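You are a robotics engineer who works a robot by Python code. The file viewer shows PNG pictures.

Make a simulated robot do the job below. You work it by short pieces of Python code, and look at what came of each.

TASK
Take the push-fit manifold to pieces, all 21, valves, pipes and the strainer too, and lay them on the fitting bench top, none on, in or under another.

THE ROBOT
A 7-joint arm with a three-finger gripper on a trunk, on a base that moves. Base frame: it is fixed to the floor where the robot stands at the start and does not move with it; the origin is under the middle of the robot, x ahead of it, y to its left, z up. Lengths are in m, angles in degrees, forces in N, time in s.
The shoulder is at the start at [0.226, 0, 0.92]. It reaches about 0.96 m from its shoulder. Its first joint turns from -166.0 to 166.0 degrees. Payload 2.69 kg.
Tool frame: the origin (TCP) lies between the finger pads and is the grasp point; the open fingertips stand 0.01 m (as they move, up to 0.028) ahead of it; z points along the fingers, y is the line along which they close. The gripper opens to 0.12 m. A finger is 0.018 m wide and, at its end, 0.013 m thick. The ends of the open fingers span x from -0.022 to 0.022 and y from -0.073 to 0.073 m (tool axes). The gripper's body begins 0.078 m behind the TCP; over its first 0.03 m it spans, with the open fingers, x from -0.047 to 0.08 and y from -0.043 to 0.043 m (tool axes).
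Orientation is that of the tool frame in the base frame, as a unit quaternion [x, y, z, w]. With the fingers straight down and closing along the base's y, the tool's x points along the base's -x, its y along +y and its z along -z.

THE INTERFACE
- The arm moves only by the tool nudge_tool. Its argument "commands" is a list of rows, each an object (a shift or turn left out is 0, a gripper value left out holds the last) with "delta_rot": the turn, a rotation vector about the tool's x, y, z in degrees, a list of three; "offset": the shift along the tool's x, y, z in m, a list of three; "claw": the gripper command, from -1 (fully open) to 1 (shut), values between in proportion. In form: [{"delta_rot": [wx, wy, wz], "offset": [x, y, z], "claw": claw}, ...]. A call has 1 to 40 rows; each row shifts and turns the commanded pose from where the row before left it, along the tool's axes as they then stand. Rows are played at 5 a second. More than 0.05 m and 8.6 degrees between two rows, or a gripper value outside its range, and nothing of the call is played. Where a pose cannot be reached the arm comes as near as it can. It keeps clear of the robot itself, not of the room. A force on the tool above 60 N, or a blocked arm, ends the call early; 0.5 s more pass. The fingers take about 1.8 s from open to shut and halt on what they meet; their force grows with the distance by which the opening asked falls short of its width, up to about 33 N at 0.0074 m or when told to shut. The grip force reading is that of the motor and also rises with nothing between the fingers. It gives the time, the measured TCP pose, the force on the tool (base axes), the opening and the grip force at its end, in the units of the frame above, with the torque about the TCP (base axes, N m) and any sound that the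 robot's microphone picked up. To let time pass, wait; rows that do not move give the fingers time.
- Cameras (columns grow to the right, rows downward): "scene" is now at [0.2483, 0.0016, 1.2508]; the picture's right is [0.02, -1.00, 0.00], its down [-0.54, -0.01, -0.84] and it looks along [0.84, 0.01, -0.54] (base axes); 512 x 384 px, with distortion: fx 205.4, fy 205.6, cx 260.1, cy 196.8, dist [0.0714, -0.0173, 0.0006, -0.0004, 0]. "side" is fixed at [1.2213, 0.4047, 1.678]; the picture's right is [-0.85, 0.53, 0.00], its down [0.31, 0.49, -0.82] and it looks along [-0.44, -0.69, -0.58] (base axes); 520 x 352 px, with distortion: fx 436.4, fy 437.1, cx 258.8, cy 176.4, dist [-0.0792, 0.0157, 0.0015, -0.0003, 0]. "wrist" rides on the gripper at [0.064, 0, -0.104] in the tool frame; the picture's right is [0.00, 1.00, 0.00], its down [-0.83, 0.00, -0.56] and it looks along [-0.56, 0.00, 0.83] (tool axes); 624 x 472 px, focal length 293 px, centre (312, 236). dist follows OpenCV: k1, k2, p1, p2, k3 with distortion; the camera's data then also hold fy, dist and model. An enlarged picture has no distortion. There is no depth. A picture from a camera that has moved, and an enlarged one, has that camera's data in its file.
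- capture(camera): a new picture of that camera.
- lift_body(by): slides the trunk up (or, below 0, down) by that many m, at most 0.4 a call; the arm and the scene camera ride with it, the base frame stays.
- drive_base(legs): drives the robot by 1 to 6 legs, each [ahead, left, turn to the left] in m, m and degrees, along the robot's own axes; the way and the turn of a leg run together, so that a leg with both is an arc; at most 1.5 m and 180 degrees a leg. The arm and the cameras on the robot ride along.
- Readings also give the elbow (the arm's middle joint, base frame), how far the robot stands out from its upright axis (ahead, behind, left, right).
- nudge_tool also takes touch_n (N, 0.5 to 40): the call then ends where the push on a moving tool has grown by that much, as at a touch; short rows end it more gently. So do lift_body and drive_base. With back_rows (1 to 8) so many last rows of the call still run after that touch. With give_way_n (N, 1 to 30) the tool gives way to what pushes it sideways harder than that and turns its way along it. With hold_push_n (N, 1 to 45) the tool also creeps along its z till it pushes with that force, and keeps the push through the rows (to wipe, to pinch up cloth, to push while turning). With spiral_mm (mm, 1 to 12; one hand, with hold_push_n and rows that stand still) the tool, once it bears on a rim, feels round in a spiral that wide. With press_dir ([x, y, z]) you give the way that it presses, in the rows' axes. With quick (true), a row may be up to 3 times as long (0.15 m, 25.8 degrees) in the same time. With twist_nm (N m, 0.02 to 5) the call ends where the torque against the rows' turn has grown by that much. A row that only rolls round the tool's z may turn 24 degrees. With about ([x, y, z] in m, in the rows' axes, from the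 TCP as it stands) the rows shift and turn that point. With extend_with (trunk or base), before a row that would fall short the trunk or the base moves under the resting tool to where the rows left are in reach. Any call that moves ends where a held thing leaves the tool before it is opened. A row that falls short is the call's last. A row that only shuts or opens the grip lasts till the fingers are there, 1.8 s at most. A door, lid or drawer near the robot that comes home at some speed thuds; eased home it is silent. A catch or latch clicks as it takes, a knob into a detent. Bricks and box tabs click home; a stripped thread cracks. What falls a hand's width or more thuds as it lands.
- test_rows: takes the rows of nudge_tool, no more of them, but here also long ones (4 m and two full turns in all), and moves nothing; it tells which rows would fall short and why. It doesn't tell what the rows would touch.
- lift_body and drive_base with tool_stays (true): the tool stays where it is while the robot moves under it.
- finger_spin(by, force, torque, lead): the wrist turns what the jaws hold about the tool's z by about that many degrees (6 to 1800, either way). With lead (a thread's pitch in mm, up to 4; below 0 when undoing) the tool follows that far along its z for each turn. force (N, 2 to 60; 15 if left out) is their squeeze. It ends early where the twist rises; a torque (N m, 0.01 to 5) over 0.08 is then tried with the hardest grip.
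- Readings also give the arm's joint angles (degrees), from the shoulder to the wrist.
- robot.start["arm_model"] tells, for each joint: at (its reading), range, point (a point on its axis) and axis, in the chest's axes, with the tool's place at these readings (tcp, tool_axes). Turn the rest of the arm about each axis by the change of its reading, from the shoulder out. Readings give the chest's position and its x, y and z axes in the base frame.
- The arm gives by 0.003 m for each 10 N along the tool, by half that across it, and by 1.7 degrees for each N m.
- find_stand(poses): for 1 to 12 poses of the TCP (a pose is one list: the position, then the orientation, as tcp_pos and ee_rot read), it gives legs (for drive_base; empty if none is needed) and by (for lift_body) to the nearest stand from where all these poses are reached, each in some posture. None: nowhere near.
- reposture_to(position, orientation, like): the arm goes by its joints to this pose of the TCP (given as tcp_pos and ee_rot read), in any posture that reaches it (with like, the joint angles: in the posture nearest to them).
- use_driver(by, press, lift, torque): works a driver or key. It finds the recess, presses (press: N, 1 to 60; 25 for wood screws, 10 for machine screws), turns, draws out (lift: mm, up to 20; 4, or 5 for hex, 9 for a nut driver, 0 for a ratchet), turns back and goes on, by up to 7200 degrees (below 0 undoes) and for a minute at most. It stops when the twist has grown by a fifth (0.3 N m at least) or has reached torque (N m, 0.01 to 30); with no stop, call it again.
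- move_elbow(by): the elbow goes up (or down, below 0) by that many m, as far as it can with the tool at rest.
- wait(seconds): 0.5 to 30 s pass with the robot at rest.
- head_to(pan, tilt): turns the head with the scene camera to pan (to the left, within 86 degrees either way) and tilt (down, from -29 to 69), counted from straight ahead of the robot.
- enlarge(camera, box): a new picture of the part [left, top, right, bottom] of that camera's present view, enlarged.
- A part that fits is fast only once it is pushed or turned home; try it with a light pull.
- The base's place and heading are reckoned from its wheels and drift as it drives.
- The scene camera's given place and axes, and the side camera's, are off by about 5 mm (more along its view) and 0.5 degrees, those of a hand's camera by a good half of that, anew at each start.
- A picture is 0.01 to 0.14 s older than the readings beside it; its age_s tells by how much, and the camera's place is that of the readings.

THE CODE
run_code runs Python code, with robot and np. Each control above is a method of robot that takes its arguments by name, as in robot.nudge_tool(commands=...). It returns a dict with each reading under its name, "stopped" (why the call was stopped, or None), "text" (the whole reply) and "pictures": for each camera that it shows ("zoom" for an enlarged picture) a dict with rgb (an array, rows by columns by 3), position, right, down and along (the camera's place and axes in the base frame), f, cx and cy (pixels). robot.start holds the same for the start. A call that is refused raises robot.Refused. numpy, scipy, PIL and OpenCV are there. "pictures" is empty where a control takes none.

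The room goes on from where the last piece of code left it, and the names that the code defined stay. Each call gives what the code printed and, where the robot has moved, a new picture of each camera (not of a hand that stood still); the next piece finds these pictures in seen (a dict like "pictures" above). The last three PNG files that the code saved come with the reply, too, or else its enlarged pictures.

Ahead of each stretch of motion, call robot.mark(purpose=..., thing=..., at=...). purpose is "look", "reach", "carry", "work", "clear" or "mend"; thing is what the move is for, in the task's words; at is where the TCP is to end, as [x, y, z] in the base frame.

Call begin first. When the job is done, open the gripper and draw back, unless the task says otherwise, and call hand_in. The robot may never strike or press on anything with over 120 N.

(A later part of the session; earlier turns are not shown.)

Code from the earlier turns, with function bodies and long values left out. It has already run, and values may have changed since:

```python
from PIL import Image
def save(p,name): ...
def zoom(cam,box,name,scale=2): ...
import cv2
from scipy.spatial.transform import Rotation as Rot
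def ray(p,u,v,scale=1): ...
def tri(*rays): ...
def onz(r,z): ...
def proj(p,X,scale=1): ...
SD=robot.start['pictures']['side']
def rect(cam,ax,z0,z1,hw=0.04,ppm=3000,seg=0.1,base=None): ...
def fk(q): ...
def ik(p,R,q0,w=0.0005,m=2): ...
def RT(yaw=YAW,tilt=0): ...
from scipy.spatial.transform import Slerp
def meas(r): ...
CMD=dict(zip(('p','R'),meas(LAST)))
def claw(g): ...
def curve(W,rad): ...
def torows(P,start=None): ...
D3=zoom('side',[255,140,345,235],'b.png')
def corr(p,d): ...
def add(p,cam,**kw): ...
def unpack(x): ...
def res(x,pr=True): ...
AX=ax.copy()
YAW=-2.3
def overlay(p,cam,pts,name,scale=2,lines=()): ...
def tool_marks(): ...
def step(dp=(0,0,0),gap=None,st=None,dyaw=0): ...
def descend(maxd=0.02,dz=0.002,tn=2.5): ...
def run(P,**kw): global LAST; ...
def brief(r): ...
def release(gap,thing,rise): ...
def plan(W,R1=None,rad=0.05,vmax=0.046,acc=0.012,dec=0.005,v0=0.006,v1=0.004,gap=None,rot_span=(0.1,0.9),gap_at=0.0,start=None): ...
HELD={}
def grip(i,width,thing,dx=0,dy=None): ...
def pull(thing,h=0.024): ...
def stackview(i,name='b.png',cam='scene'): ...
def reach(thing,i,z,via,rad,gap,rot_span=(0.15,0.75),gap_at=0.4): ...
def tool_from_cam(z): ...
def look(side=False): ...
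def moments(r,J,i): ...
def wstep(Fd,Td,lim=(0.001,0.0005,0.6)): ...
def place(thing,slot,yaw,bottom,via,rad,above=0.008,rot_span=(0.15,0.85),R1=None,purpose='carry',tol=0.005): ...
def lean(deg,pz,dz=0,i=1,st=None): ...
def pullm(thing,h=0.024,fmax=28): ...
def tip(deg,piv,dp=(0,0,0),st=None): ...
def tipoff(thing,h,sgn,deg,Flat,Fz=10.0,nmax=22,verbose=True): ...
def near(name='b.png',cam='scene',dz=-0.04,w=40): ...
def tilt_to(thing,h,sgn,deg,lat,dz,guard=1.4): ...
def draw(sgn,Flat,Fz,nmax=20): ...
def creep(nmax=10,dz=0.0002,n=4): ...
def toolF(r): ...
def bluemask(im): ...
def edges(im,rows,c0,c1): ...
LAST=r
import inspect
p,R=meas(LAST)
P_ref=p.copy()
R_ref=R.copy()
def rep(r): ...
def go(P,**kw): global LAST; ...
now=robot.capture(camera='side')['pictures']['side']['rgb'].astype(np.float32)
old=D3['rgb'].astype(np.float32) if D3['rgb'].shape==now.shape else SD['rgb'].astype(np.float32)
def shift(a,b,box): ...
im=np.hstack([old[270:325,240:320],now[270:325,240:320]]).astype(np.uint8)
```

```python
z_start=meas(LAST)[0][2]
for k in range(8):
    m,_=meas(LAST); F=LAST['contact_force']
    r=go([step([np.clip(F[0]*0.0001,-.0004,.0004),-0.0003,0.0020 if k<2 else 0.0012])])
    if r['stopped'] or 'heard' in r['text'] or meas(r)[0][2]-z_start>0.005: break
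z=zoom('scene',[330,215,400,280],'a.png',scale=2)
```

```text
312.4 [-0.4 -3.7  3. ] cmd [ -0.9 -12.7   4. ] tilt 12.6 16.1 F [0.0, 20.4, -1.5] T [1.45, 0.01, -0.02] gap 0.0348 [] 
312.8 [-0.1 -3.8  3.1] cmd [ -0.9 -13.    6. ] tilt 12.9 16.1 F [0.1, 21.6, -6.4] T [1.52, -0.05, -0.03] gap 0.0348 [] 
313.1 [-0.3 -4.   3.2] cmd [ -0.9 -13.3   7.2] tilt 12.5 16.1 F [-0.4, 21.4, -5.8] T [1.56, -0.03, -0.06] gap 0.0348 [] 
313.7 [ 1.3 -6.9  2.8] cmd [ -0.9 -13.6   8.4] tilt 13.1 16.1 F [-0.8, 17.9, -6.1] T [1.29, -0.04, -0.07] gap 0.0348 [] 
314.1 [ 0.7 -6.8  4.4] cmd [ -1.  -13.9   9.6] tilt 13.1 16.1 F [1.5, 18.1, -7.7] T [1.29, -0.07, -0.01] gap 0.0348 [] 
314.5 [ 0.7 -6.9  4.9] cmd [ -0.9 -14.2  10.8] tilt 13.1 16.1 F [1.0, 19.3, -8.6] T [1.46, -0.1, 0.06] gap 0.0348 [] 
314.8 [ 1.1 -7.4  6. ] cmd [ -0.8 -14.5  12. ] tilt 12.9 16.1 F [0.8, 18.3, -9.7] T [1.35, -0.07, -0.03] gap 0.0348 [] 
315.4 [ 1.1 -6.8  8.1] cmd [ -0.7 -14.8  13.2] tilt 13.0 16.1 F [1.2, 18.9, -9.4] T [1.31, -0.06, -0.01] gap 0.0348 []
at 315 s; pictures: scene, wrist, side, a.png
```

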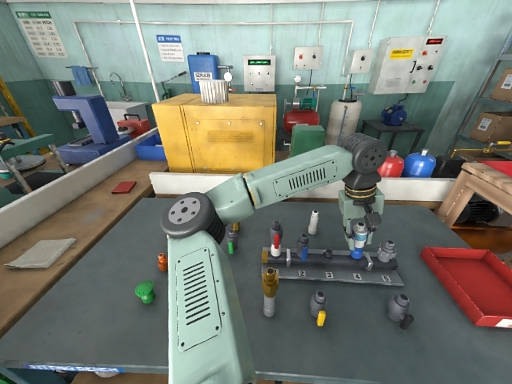

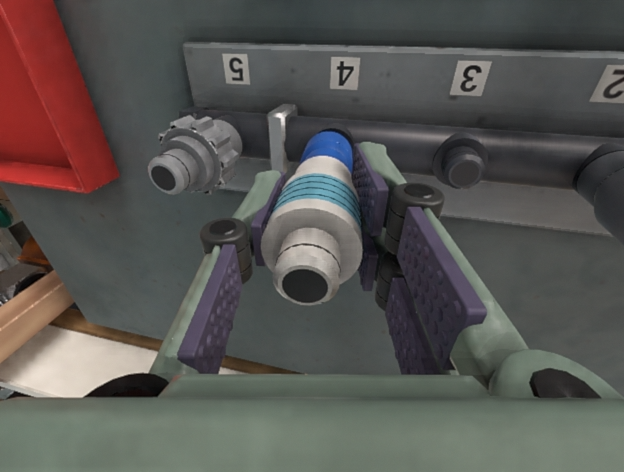

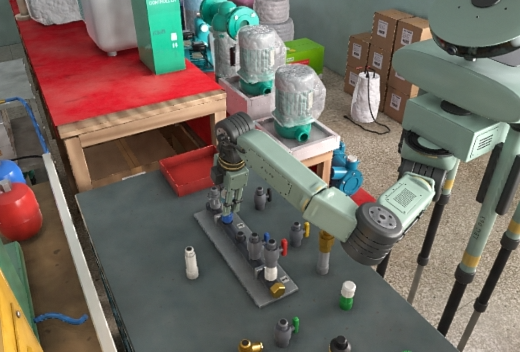

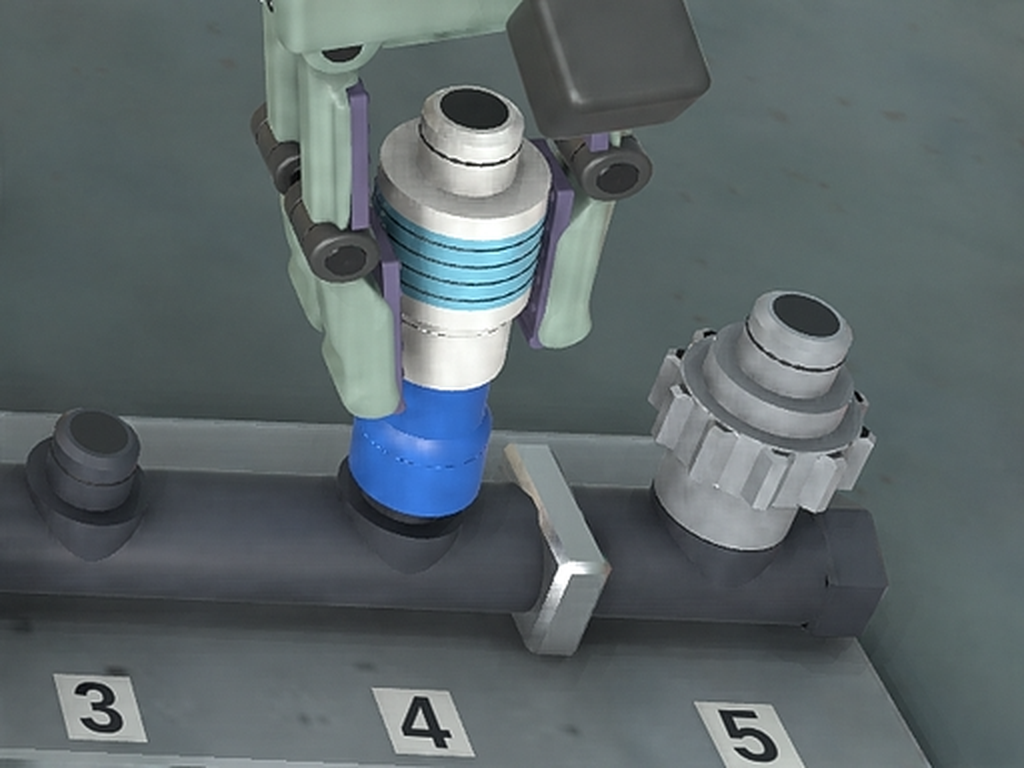

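```python
robot.mark(purpose='mend',thing='stand the flow meter upright again',at=list(P_ref+[0,-0.0115,0.001]))
def pose(dp,tilt,cl=None): return dict(p=P_ref+np.array(dp)*1e-3,R=Rot.from_euler('x',-tilt,degrees=True).as_matrix()@R_ref,claw=CMD['claw'] if cl is None else cl)
r=go([pose([-0.5,-13.5,9],13.5),pose([-0.3,-12.5,6],10),pose([0,-11.8,3],7),pose([0,-11.5,1.5],5.5),pose([0,-11.5,1.0],5.5)])
z=zoom('scene',[330,215,400,280],'a.png',scale=2)
```

```text
316.7 [  0.2 -12.7   0.4] cmd [  0.  -11.5   1. ] tilt 6.0 5.5 F [0.6, -3.0, 1.3] T [-0.16, -0.01, 0.01] gap 0.0343 []
at 317 s; pictures: scene, wrist, side, a.png
```

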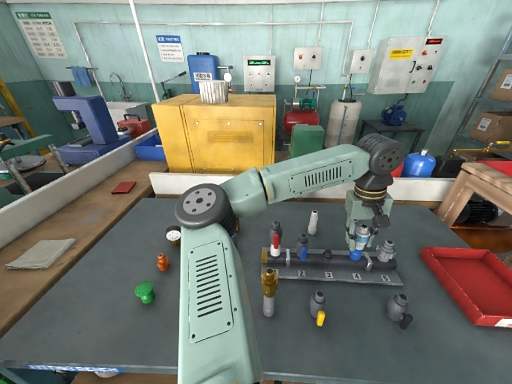

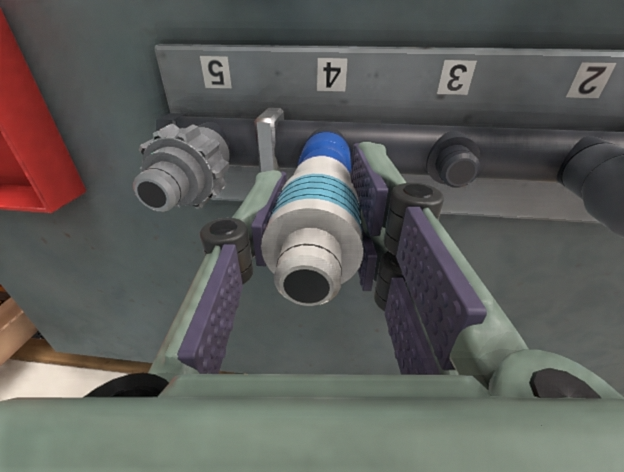

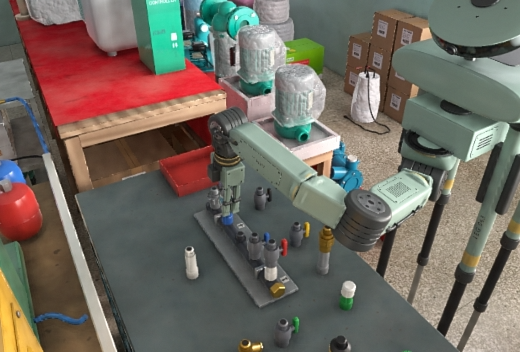

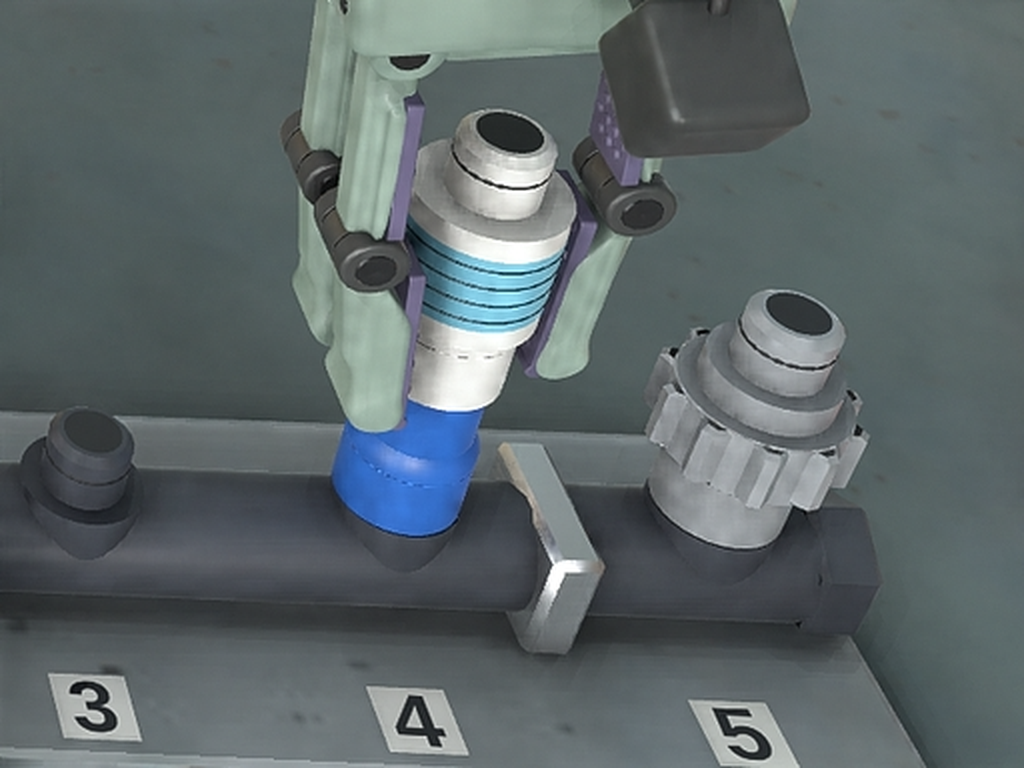

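```python
AX_OLD=[tuple(a) for a in AX]
AX=[(a[0]+0.0002,a[1]-0.0120) for a in AX_OLD]
robot.mark(purpose='reach',thing='flow meter',at=[*AX[3],0.974])
o=claw(0.046)
a=step(gap=0.046)
tgt=np.array([0.8122,-0.3945,0.974])
b=[dict(p=CMD['p']+(tgt-CMD['p'])*u,R=Slerp([0,1],Rot.from_matrix([CMD['R'],RT(YAW)]))([u]).as_matrix()[0],claw=o) for u in (0.3,0.75,1.0)]
r=run([a]+b)
look()
def hookpose(yh,theta,L,dx=0.0,dz=0.0015,ds=0.0):
    # header frame: ex across the header (away from robot), origin on header axis at station yh
    ex=np.array([np.cos(np.radians(YAW)),np.sin(np.radians(YAW)),0]); ez=np.array([0,0,1.])
    th=np.radians(theta); a=-np.sin(th)*ex+np.cos(th)*ez; n=-np.cos(th)*ex-np.sin(th)*ez
    xh=np.interp(yh,[AX[4][1],AX[0][1]],[AX[4][0],AX[0][0]])
    oz=0.857+dz+0.0145*np.sin(th); ox=(0.0285+(0.873-oz)*np.sin(th))/np.cos(th)+dx
    o=np.array([xh,yh,oz])+ox*ex
    zt=-a; yt=n; xt=np.cross(yt,zt)
    return dict(p=o+(L+ds)*a,R=np.column_stack([xt,yt,zt]),claw=CMD['claw']),a,n
YH=(AX[2][1]+AX[3][1])/2
H,a_,n_=hookpose(YH,35,0.083,dx=0.006,dz=0.006); print(H)
P=plan([[0.8122,-0.3945,1.02],H['p']+[0.01,0,0.07],H['p']],R1=H['R'],rad=[0.02,0.02],rot_span=(0.15,0.8))
print(len(P)); print(robot.test_rows(commands=torows(P))['text'])
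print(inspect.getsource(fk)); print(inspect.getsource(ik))
```

```text
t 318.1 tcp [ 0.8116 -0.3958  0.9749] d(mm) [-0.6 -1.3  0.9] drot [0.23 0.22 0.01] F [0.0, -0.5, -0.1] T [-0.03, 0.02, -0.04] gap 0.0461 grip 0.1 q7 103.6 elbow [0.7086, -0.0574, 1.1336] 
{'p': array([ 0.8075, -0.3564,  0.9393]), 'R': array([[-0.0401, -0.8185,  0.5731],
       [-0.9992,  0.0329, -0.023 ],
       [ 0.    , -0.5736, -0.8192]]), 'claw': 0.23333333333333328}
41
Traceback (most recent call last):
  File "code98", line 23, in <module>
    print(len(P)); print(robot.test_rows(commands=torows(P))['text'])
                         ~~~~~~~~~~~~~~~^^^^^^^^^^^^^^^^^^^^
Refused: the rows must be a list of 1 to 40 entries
at 318 s; pictures: scene, wrist, side, a.png, b.png
```

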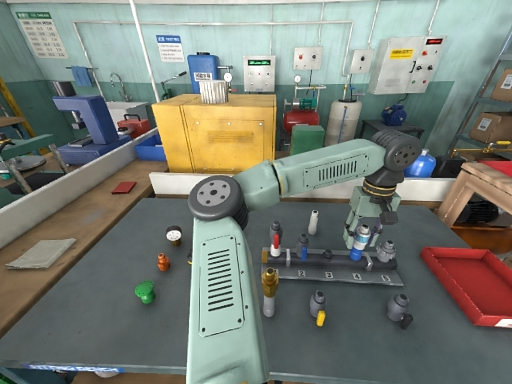

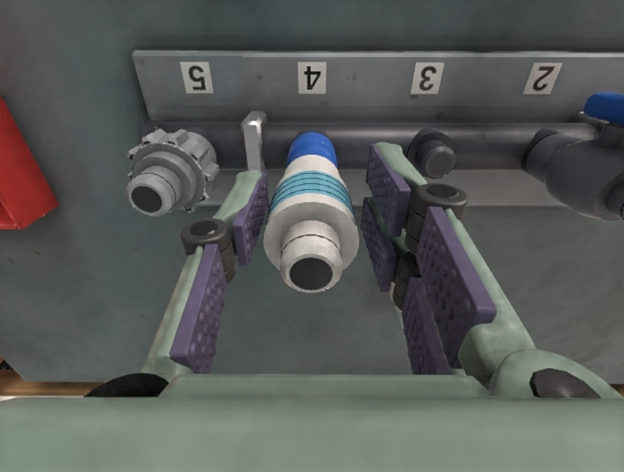

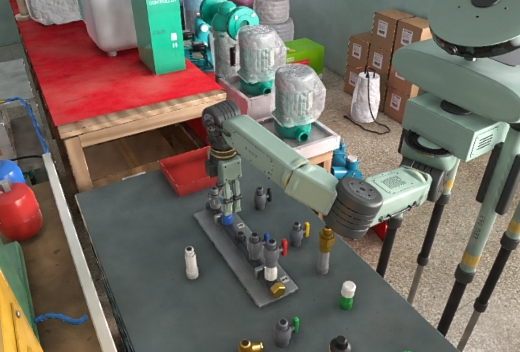

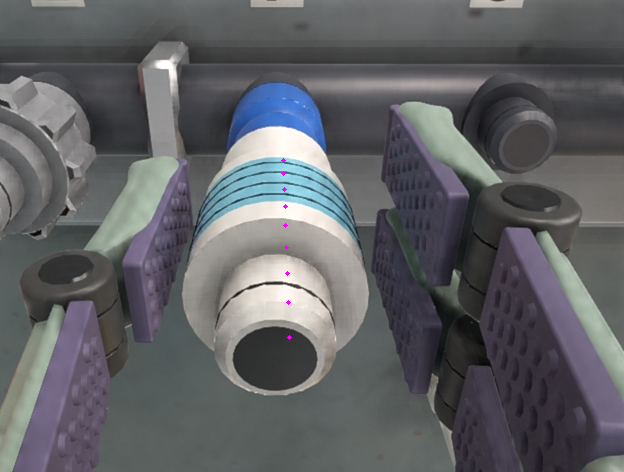

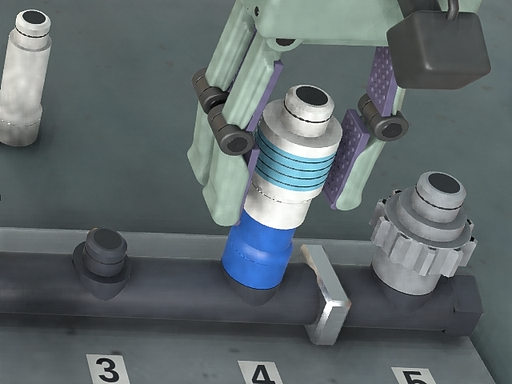

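```python
AX=[(a[0]+0.0002,a[1]-0.0140) for a in AX_OLD]
YH=(AX[2][1]+AX[3][1])/2
from scipy.ndimage import gaussian_filter1d
def keys(K,start=None,vmax=0.04,wmax=7.5,smooth=0.6,a0=0.18,a1=0.10,acc=0.30,dec=0.16):
    """K: list of poses; corners rounded; returns rows as poses"""
    st=start or CMD; K=[st]+list(K)
    seg=[max(np.linalg.norm(b['p']-a['p'])/vmax,np.degrees(Rot.from_matrix(a['R'].T@b['R']).magnitude())/wmax,1e-3) for a,b in zip(K,K[1:])]
    s=np.r_[0,np.cumsum(seg)]; L=s[-1]; N=600; ss=np.linspace(0,L,N)
    p=np.column_stack([np.interp(ss,s,[k['p'][j] for k in K]) for j in range(3)])
    q=Slerp(s,Rot.from_matrix([k['R'] for k in K]))(ss).as_quat()
    for i in range(1,N):
        if q[i]@q[i-1]<0: q[i]*=-1
    def sm(x):
        sg=smooth*N/L; m=int(min(4*sg,N-1))
        xx=np.vstack([2*x[0]-x[m:0:-1],x,2*x[-1]-x[-2:-m-2:-1]])
        return gaussian_filter1d(xx,sg,axis=0,mode='nearest')[m:m+N]
    if smooth>0: p=sm(p); q=sm(q)
    p[-1]=K[-1]['p']
    v=np.minimum(1,np.minimum(np.sqrt(a0**2+2*acc*ss),np.sqrt(a1**2+2*dec*(L-ss))))
    t=np.r_[0,np.cumsum(np.diff(ss)/(0.5*(v[1:]+v[:-1])))]; n=int(np.ceil(t[-1]))
    sk=np.interp(np.arange(1,n+1)*t[-1]/n,t,ss); out=[]
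    for x in sk:
        i=min(np.searchsorted(s,x-1e-9),len(K)-1)
        out.append(dict(p=np.array([np.interp(x,ss,p[:,j]) for j in range(3)]),R=Rot.from_quat([np.interp(x,ss,q[:,j]) for j in range(4)]).as_matrix(),claw=K[max(i,1)]['claw']))
    out[-1]['R']=K[-1]['R']
    return out
def PZ(p,R,cl=None): return dict(p=np.array(p,float),R=R,claw=CMD['claw'] if cl is None else cl)
def mixR(A,B,u): return Slerp([0,1],Rot.from_matrix([A,B]))([u]).as_matrix()[0]
H,a_,n_=hookpose(YH,35,0.083,dx=0.006,dz=0.006)
K=[PZ([0.8122,-0.3958,1.005],CMD['R']),PZ(H['p']+[0.012,0,0.06],H['R']),H]
P=keys(K); print(len(P)); print(robot.test_rows(commands=torows(P))['text'])
for q in P: print(np.round(q['p'],3),np.round(q['p']+0.083*q['R'][:,2],3))
```

```text
19
every row is in reach
[ 0.812 -0.395  0.984] [ 0.812 -0.395  0.901]
[ 0.812 -0.395  0.998] [ 0.813 -0.396  0.915]
[ 0.813 -0.393  1.004] [ 0.816 -0.396  0.921]
[ 0.813 -0.39   1.004] [ 0.82  -0.396  0.922]
[ 0.814 -0.387  1.004] [ 0.824 -0.395  0.922]
[ 0.815 -0.384  1.003] [ 0.829 -0.394  0.922]
[ 0.815 -0.381  1.003] [ 0.834 -0.392  0.923]
[ 0.816 -0.378  1.002] [ 0.838 -0.39   0.923]
[ 0.816 -0.375  1.002] [ 0.843 -0.387  0.924]
[ 0.817 -0.372  1.001] [ 0.848 -0.384  0.925]
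[ 0.817 -0.37   1.001] [ 0.852 -0.38   0.926]
[ 0.818 -0.367  1.001] [ 0.856 -0.375  0.928]
[ 0.818 -0.364  1.   ] [ 0.86  -0.371  0.929]
[ 0.819 -0.361  0.999] [ 0.864 -0.366  0.929]
[ 0.818 -0.359  0.992] [ 0.865 -0.362  0.923]
[ 0.815 -0.359  0.976] [ 0.862 -0.361  0.908]
[ 0.811 -0.358  0.959] [ 0.859 -0.36   0.891]
[ 0.809 -0.358  0.946] [ 0.856 -0.36   0.878]
[ 0.808 -0.358  0.939] [ 0.855 -0.36   0.871]
at 318 s; pictures: scene, wrist, side
```

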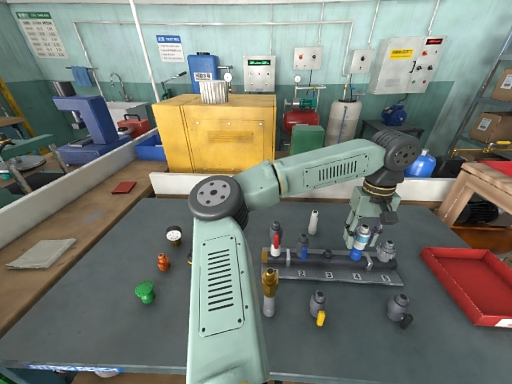

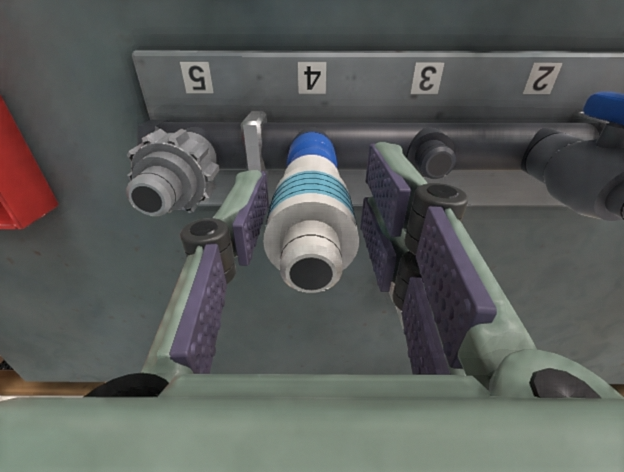

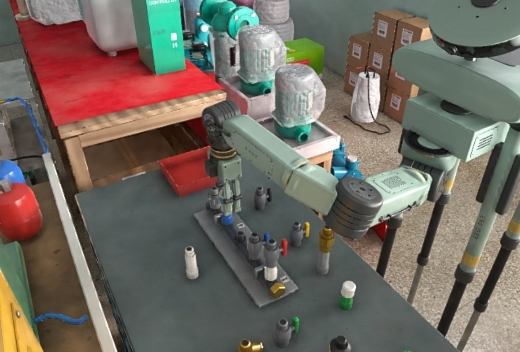

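```python
def armpath(P,r=None):
    r=r or LAST; c=np.array(r['chest position']); A=np.array(r['chest axes']).T; q=np.array(r['joint angles'],float); out=[]
    for s_ in P:
        q,e,er,pts=ik(A.T@(s_['p']-c),A.T@s_['R'],q); out.append((q,(A@pts.T).T+c))
    return out
def segd(x,a,b):
    t=np.clip((x-a)@(b-a)/((b-a)@(b-a)),0,1); return np.linalg.norm(a+t*(b-a)-x)
TALL=[np.array([0.678,-0.15,0.994]),np.array([*AX[0],1.007])]
for q,pts in armpath(P)[::3]:
    print(np.round(q),'elbow',np.round(pts[3],3),'wrist',np.round(pts[5],3),[round(min(segd(x,pts[1],pts[3]),segd(x,pts[3],pts[5])),3) for x in TALL])
```

```text
[-20. 106.  77.  95.  73. 101. 103.] elbow [ 0.709 -0.056  1.14 ] wrist [ 0.812 -0.394  1.219] [np.float64(0.149), np.float64(0.177)]
[-23. 108.  75.  99.  73.  97.  89.] elbow [ 0.699 -0.035  1.153] wrist [ 0.794 -0.373  1.238] [np.float64(0.167), np.float64(0.198)]
[-29. 109.  74. 107.  79.  90.  66.] elbow [ 0.685 -0.004  1.16 ] wrist [ 0.762 -0.351  1.23 ] [np.float64(0.186), np.float64(0.211)]
[-33. 111.  74. 115.  85.  85.  42.] elbow [0.671 0.013 1.172] wrist [ 0.729 -0.341  1.218] [np.float64(0.198), np.float64(0.223)]
[-34. 114.  75. 120.  93.  85.  15.] elbow [0.663 0.015 1.187] wrist [ 0.699 -0.345  1.202] [np.float64(0.2), np.float64(0.234)]
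[-33. 114.  79. 125.  99.  86.  -3.] elbow [0.665 0.008 1.188] wrist [ 0.68  -0.353  1.169] [np.float64(0.186), np.float64(0.226)]
[-32. 113.  84. 128. 103.  84.  -8.] elbow [0.673 0.006 1.176] wrist [ 0.673 -0.353  1.132] [np.float64(0.162), np.float64(0.208)]
at 318 s; pictures: none, as the robot has not moved
```

```python
a=step([0.0003,-0.0012,0],gap=0.020); r=run([a,a,a]); HELD['z0']=meas(r)[0][2]
L_=HELD['z0']-0.891; print('L',L_)
H,a_,n_=hookpose(YH,35,L_,dx=0.008,dz=0.016)
robot.mark(purpose='carry',thing='flow meter with its pipe, to hook the pipe behind the header',at=list(H['p']))
K=[step([0,0,0.034]),PZ(H['p']+[0.010,0,0.05],H['R']),H]
P=keys(K); r=run(P)
look(side=True)
```

```text
t 318.9 tcp [ 0.812  -0.3968  0.9729] d(mm) [-0.5 -1.1 -1.1] drot [0.23 0.22 0.01] F [0.2, -0.1, -0.1] T [0.0, 0.0, -0.01] gap 0.0326 grip 7.6 q7 103.7 elbow [0.7077, -0.0592, 1.1323] 
    ['mean force: [0.21, -0.07, 0.15]']
L 0.08189999999999997
t 323.1 tcp [ 0.8019 -0.3572  0.9479] d(mm) [-1.3  1.1 -0.5] drot [ 0.09  0.1  -0.14] F [-0.5, -0.4, -1.1] T [0.06, -0.02, -0.01] gap 0.0326 grip 32.7 q7 -5.6 elbow [0.6851, 0.0099, 1.1429]
at 323 s; pictures: scene, wrist, side, a.png, b.png, c.png
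```

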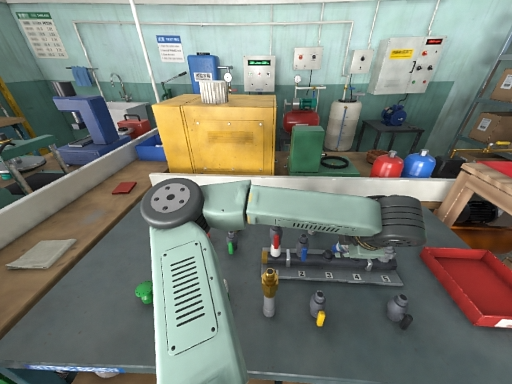

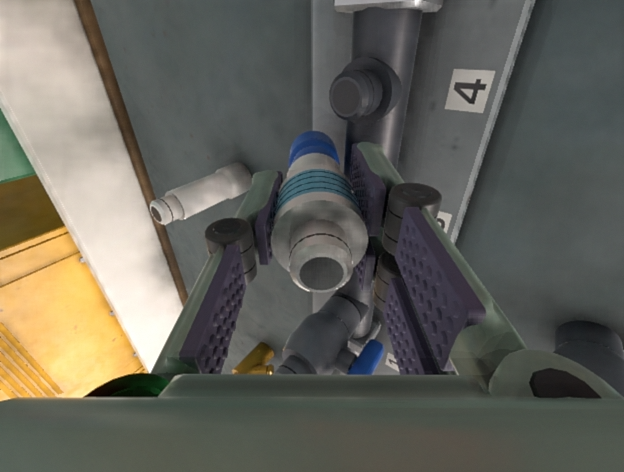

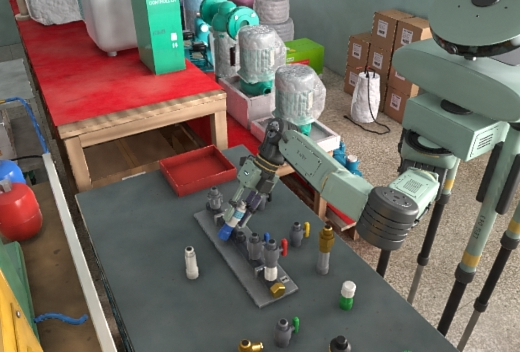

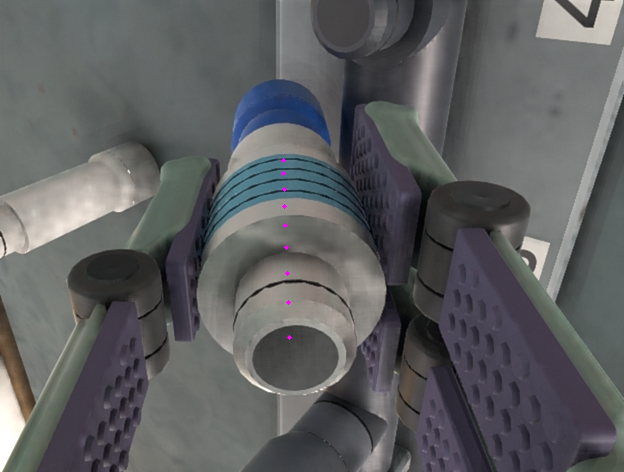

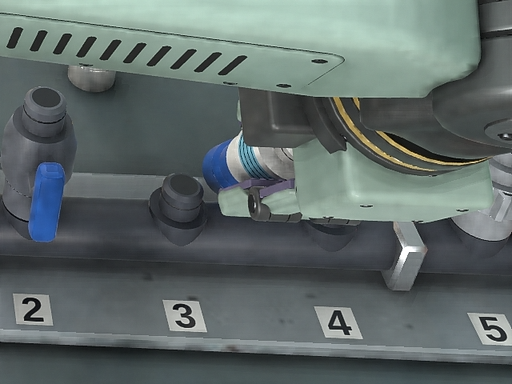

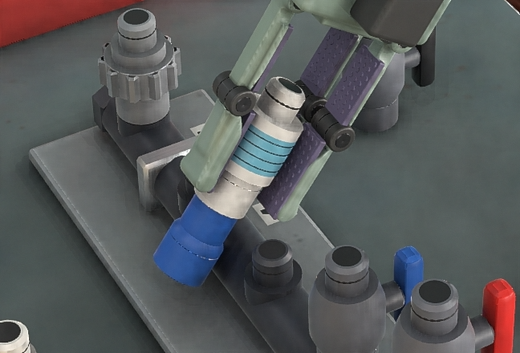

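```python
W=robot.capture(camera='wrist')['pictures']['wrist']
zz=robot.enlarge(camera='wrist',box=[250,0,540,220])['pictures']['zoom']
Image.fromarray(zz['rgb']).resize((1248,int(1248*zz['rgb'].shape[0]/zz['rgb'].shape[1])),Image.LANCZOS).save('a.png')
g=W['rgb'].astype(float).mean(2)
for v in (30,45,130):
    d=np.diff(cv2.GaussianBlur(g,(0,0),0.8)[v]); idx=[u for u in range(290,540) if abs(d[u])>3 and abs(d[u])>=abs(d[u-1]) and abs(d[u])>=abs(d[u+1])]
    print(v,[(u+0.5,round(d[u])) for u in idx])
```

```text
30 [(310.5, 13), (352.5, -10), (394.5, 4), (404.5, -5), (419.5, -7), (433.5, 4), (438.5, 4), (515.5, 18), (521.5, -18), (525.5, -22), (534.5, 3)]
45 [(311.5, 15), (351.5, -10), (395.5, 6), (402.5, -7), (416.5, -9), (510.5, 14), (516.5, -17), (520.5, -19)]
130 [(312.5, 9), (345.5, -13), (354.5, 4), (382.5, 9), (385.5, 10), (390.5, -12), (402.5, -3), (484.5, 14), (489.5, -14), (492.5, -22)]
at 323 s; pictures: a.png
```

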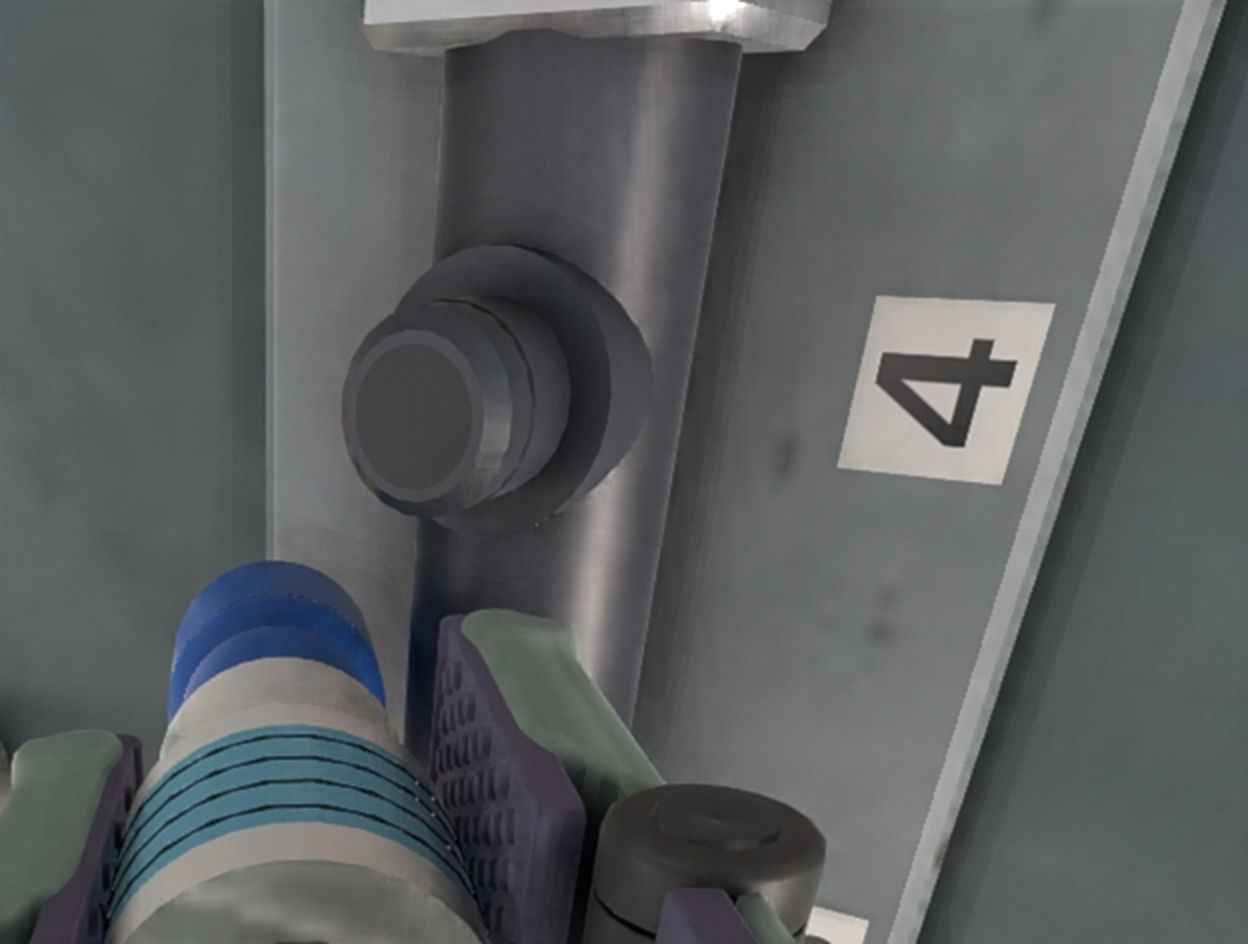

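```python
EX=np.array([np.cos(np.radians(YAW)),np.sin(np.radians(YAW)),0]); EY=np.array([-EX[1],EX[0],0]); O=np.array([*AX[3],0])
def hf(p): p=np.array(p)-O; return np.round([p@EX*1e3,p@EY*1e3,p[2]*1e3],1)
print('far edge',hf(onz(ray(W,310.5,30),0.857)),hf(onz(ray(W,312.5,130),0.857)))
print('near edge top',hf(onz(ray(W,515.5,30),0.857)),hf(onz(ray(W,484.5,130),0.857)),'bottom',hf(onz(ray(W,523.5,30),0.848)))
print('spigot top',hf(onz(ray(W,250+412/4.303,413/4.303),0.907)))
def line2(u,v):
    o,d=ray(W,u,v); o2=np.array([(o-O)@EX,o[2]]); d2=np.array([d@EX,d[2]]); d2/=np.linalg.norm(d2); nn=np.array([-d2[1],d2[0]]); return nn,nn@o2
n1,c1=line2(352.5,30); n2,c2=line2(419.5,30)
for r_ in (0.015,0.016,0.017):
    print(r_,np.linalg.solve(np.array([n1,n2]),[c1-r_,c2+r_]))
print('cam',hf(W['position']),'tcp',hf(meas(LAST)[0]))
```

```text
far edge [ 55.3 -30.7 857. ] [ 53.7  28.  857. ]
near edge top [-53.4 -29.4 857. ] [-53.7  12.6 857. ] bottom [-55.7 -29.5 848. ]
spigot top [  0.7  -4.7 907. ]
0.015 [-0.0035  0.8808]
0.016 [0.001  0.8705]
0.017 [0.0054 0.8602]
cam [ -70.   -25.9 1034.9] tcp [-11.3  38.6 947.9]
at 323 s; pictures: none, as the robot has not moved
```

```python
YH-=0.002
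H,a_,n_=hookpose(YH,35,L_,dx=0.005,dz=0.0)
robot.mark(purpose='work',thing='hook the blue pipe behind the header tube',at=list(H['p']))
d=H['p']-CMD['p']
P=[step(d*u) for u in (0.25,0.5,0.7,0.85,1.0)]+[step(d+[0,0,-0.002*k]) for k in (1,2)]
r=run(P,touch_n=2.5)
print('vs planned rim touch',np.round((meas(r)[0]-H['p'])*1e3,1))
near('a.png',cam='side',dz=-0.03,w=28); pass
```

```text
t 324.9 tcp [ 0.8095 -0.3616  0.9325] d(mm) [-1.5 -1.1 -0.6] drot [ 0.14  0.1  -0.29] F [0.3, 1.3, 1.9] T [0.0, -0.05, 0.01] gap 0.0326 grip 32.7 q7 -5.8 elbow [0.689, 0.0061, 1.1384] STOP stopped in row 6: the force on the tool changed by as much as was aske
vs planned rim touch [-1.8 -1.   0.1]
at 325 s; pictures: scene, wrist, side, a.png
```

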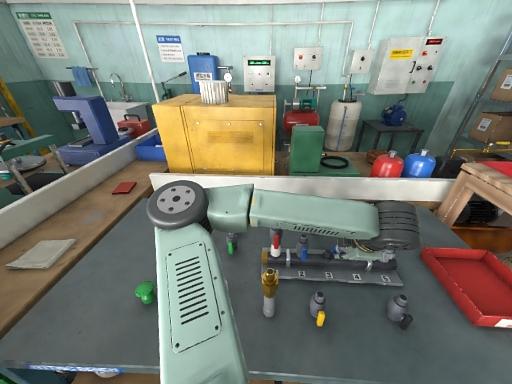

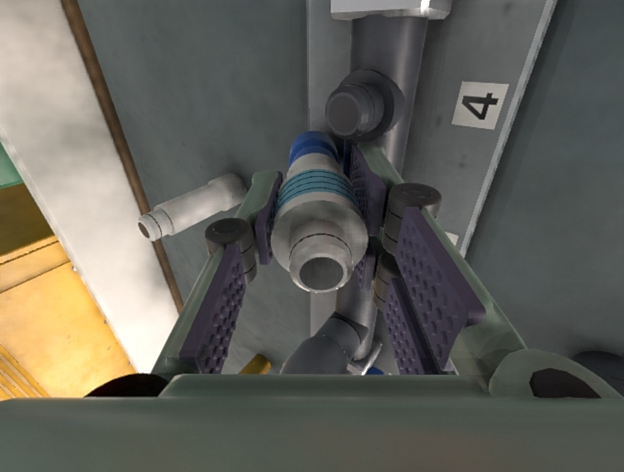

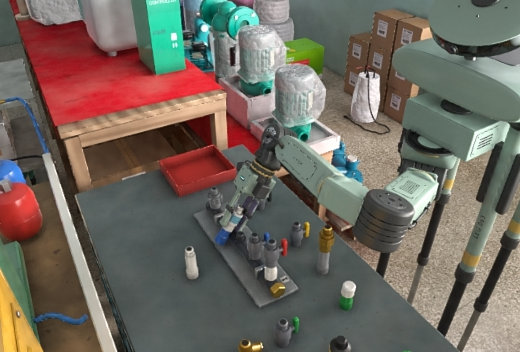

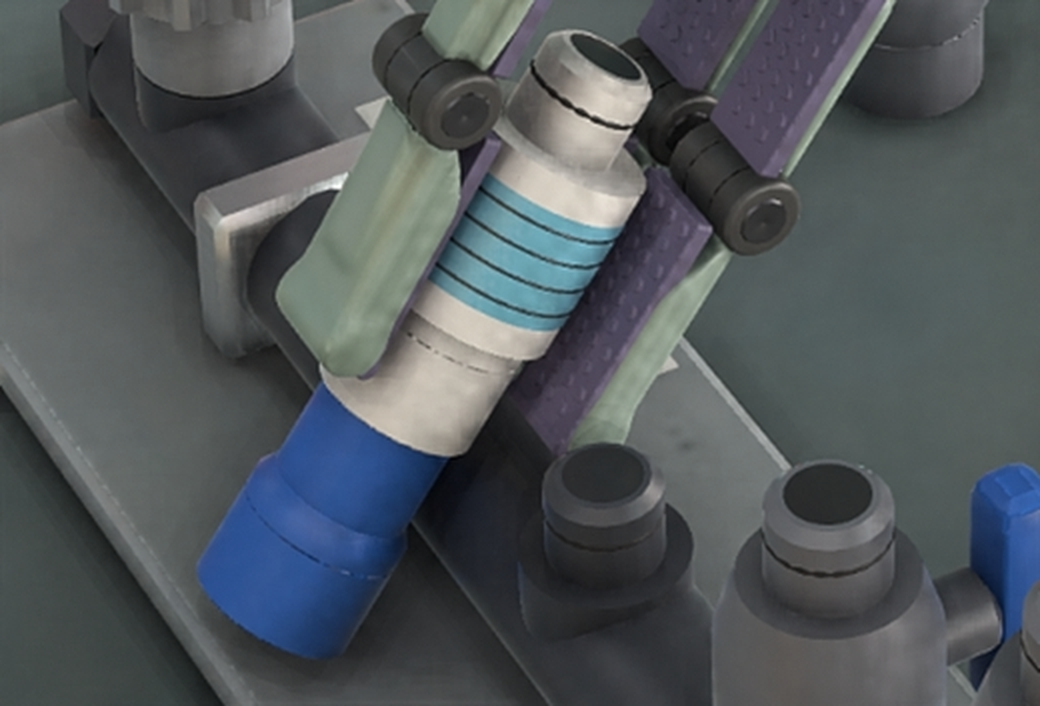

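```python
p,R=meas(LAST); CMD['p']=p.copy()
P=[step([0,0,0.0015])]+[step(np.array([0,0,0.0015])-EX*0.0015*k) for k in range(1,7)]
r=run(P,touch_n=3.5)
P_ref=meas(r)[0].copy(); R_ref=meas(r)[1].copy()
print(np.round((P_ref-H['p'])*1e3,1), toolF(r))
near('a.png',cam='side',dz=-0.03,w=28); pass
```

```text
t 326.8 tcp [ 0.8065 -0.3604  0.9354] d(mm) [0.  1.1 1.4] drot [ 0.09  0.1  -0.14] F [1.1, 0.7, -0.4] T [-0.01, -0.04, -0.03] gap 0.0326 grip 32.9 q7 -6.3 elbow [0.6867, 0.0073, 1.1378] STOP stopped in row 7: the force on the tool changed by as much as was aske
[-4.8  0.2  3. ] (array([-0.7455, -0.6475,  0.9407]), array([0.0404, 0.0239, 0.0198]))
at 327 s; pictures: scene, wrist, side, a.png
```

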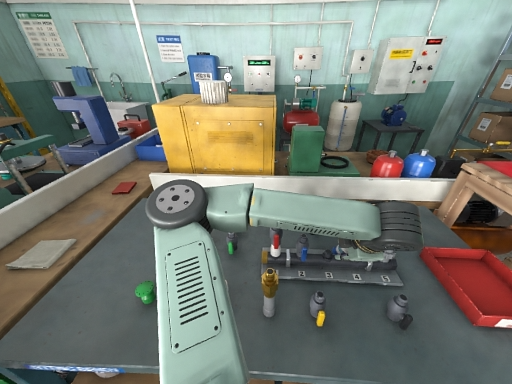

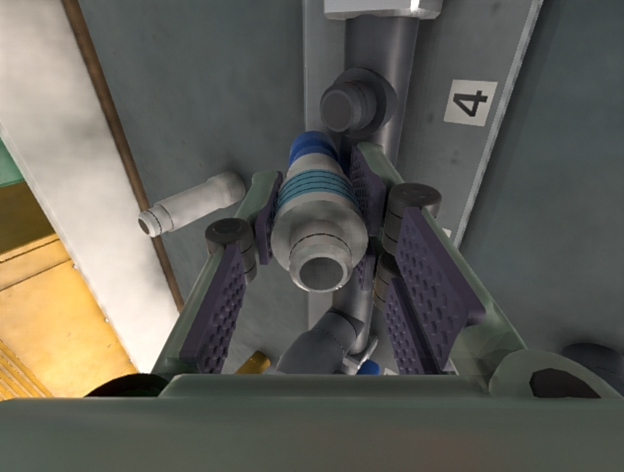

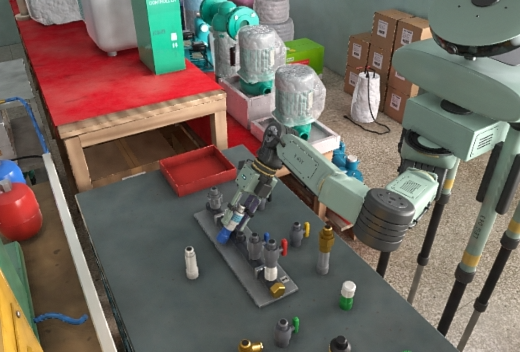

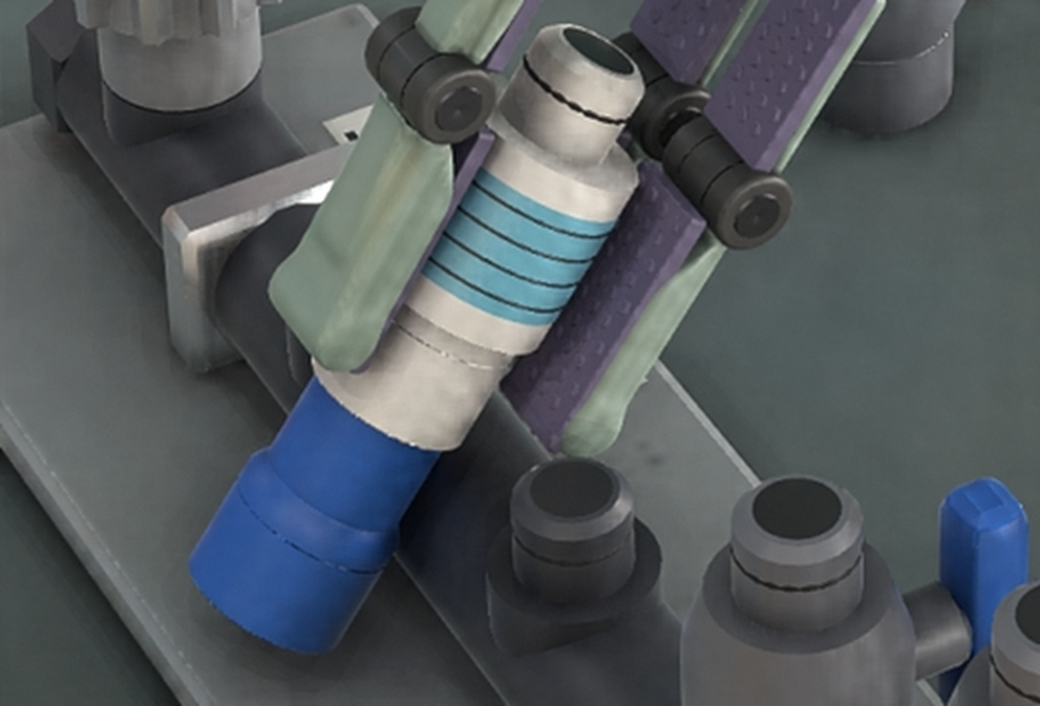

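```python
def rep(r):
    p,R=meas(r); d=(p-P_ref)*1e3; c=(CMD['p']-P_ref)*1e3; Ft,Tt=toolF(r)
    print(r['time_s'],'a,n',round(d@a_,1),round(d@n_,1),'cmd',round(c@a_,1),round(c@n_,1),'rot',round(np.degrees(Rot.from_matrix(R_ref.T@R).as_rotvec()[0]),1),'N',round(-Ft[1],1),'A',round(Ft[2],1),'side',round(Ft[0],1),'T',round(Tt[0],2),'gap',r['finger_gap'],[l for l in r['text'].split('\n') if 'heard' in l],r['stopped'] or '')
def hk(da,dn,drot=0,st=None):
    st=st or CMD
    return dict(p=st['p']+(da*a_+dn*n_)*1e-3,R=st['R']@Rot.from_euler('x',drot,degrees=True).as_matrix(),claw=st['claw'])
robot.mark(purpose='work',thing='pull the flow meter off the hooked blue pipe',at=list(CMD['p']+0.018*a_))
# rotation about tool x by a negative angle swings the tip (tool z) toward +y (= toward the tube)
s1=hk(-1.8,1.5); s2=hk(-0.5,2.0,-0.6,s1); s3=hk(0,2.0,-0.6,s2)
r=go([s1,s2,s3])
for k in range(5):
    Ft,_=toolF(LAST); N=-Ft[1]
    if N>16.5: break
    r=go([hk(np.clip((1.5-Ft[2])*0.2,-0.5,0.8),np.clip((18-N)*0.3,0,1.8),-0.4)])
    if r['stopped']: break
near('a.png',cam='side',dz=-0.03,w=28); pass
```

```text
327.5 a,n -1.4 1.8 cmd -3.4 6.3 rot 0.0 N 10.2 A -1.2 side 0.0 T 0.51 gap 0.0326 [] 
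328.2 a,n -1.4 1.7 cmd -2.9 8.1 rot 0.0 N 14.9 A 1.5 side 1.8 T 0.72 gap 0.0326 [] 
328.5 a,n -1.4 1.9 cmd -2.9 9.0 rot 0.0 N 16.8 A 1.8 side 0.9 T 0.88 gap 0.0326 []
at 329 s; pictures: scene, wrist, side, a.png
```

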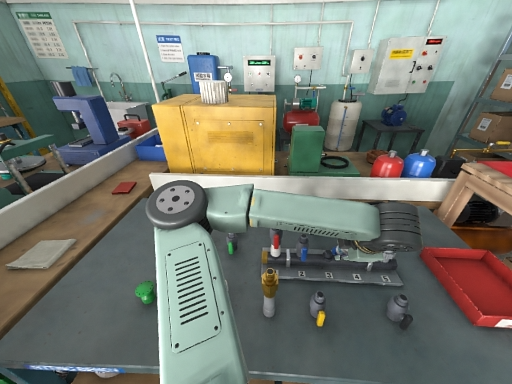

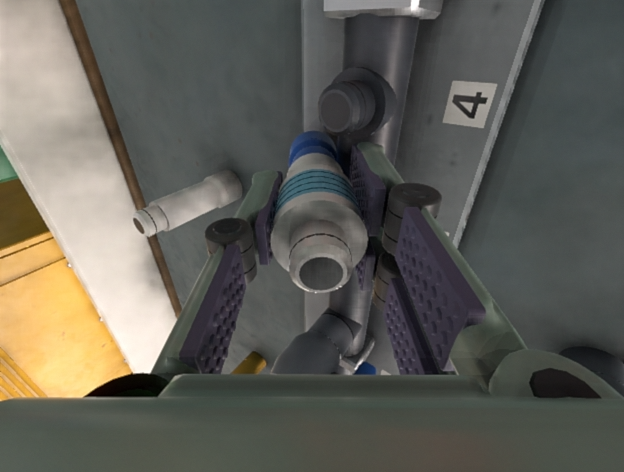

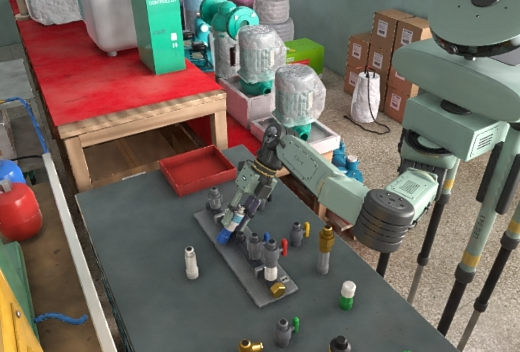

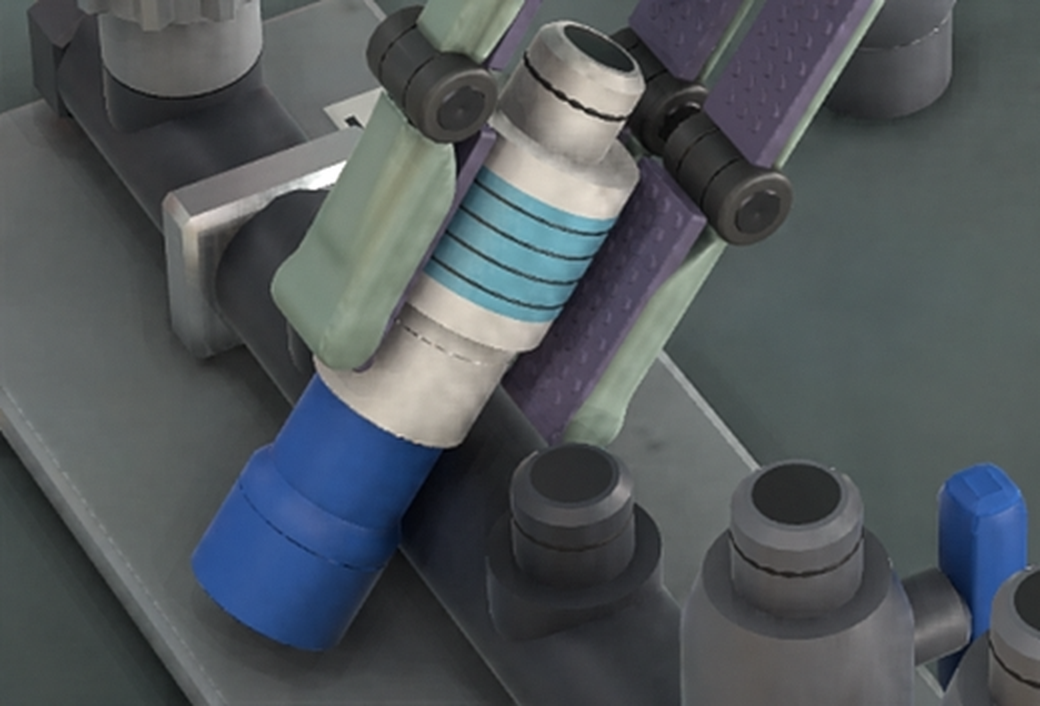

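```python
for k in range(12):
    Ft,_=toolF(LAST); N=-Ft[1]; A=Ft[2]
    r=go([hk(1.8 if A<7 else 1.1,np.clip((18-N)*0.25,-0.8,1.0))])
    if r['stopped'] or 'heard' in r['text'] or toolF(r)[0][2]>20 or (meas(r)[0]-P_ref)@a_>0.011: break
near('a.png',cam='side',dz=-0.03,w=28); pass
```

```text
328.8 a,n -1.3 2.0 cmd -1.1 9.3 rot 0.1 N 15.9 A 3.5 side 0.4 T 0.85 gap 0.0326 [] 
329.2 a,n -1.1 2.1 cmd 0.7 9.9 rot 0.2 N 18.1 A 8.3 side 0.0 T 1.02 gap 0.0326 [] 
329.6 a,n -2.3 1.9 cmd 1.8 9.8 rot 0.3 N 15.3 A 11.9 side 3.2 T 0.95 gap 0.0326 [] 
330.1 a,n 3.8 6.8 cmd 2.9 10.5 rot -0.7 N 9.4 A 0.8 side -1.1 T 0.53 gap 0.0326 ['heard: pop']
at 330 s; pictures: scene, wrist, side, a.png
```

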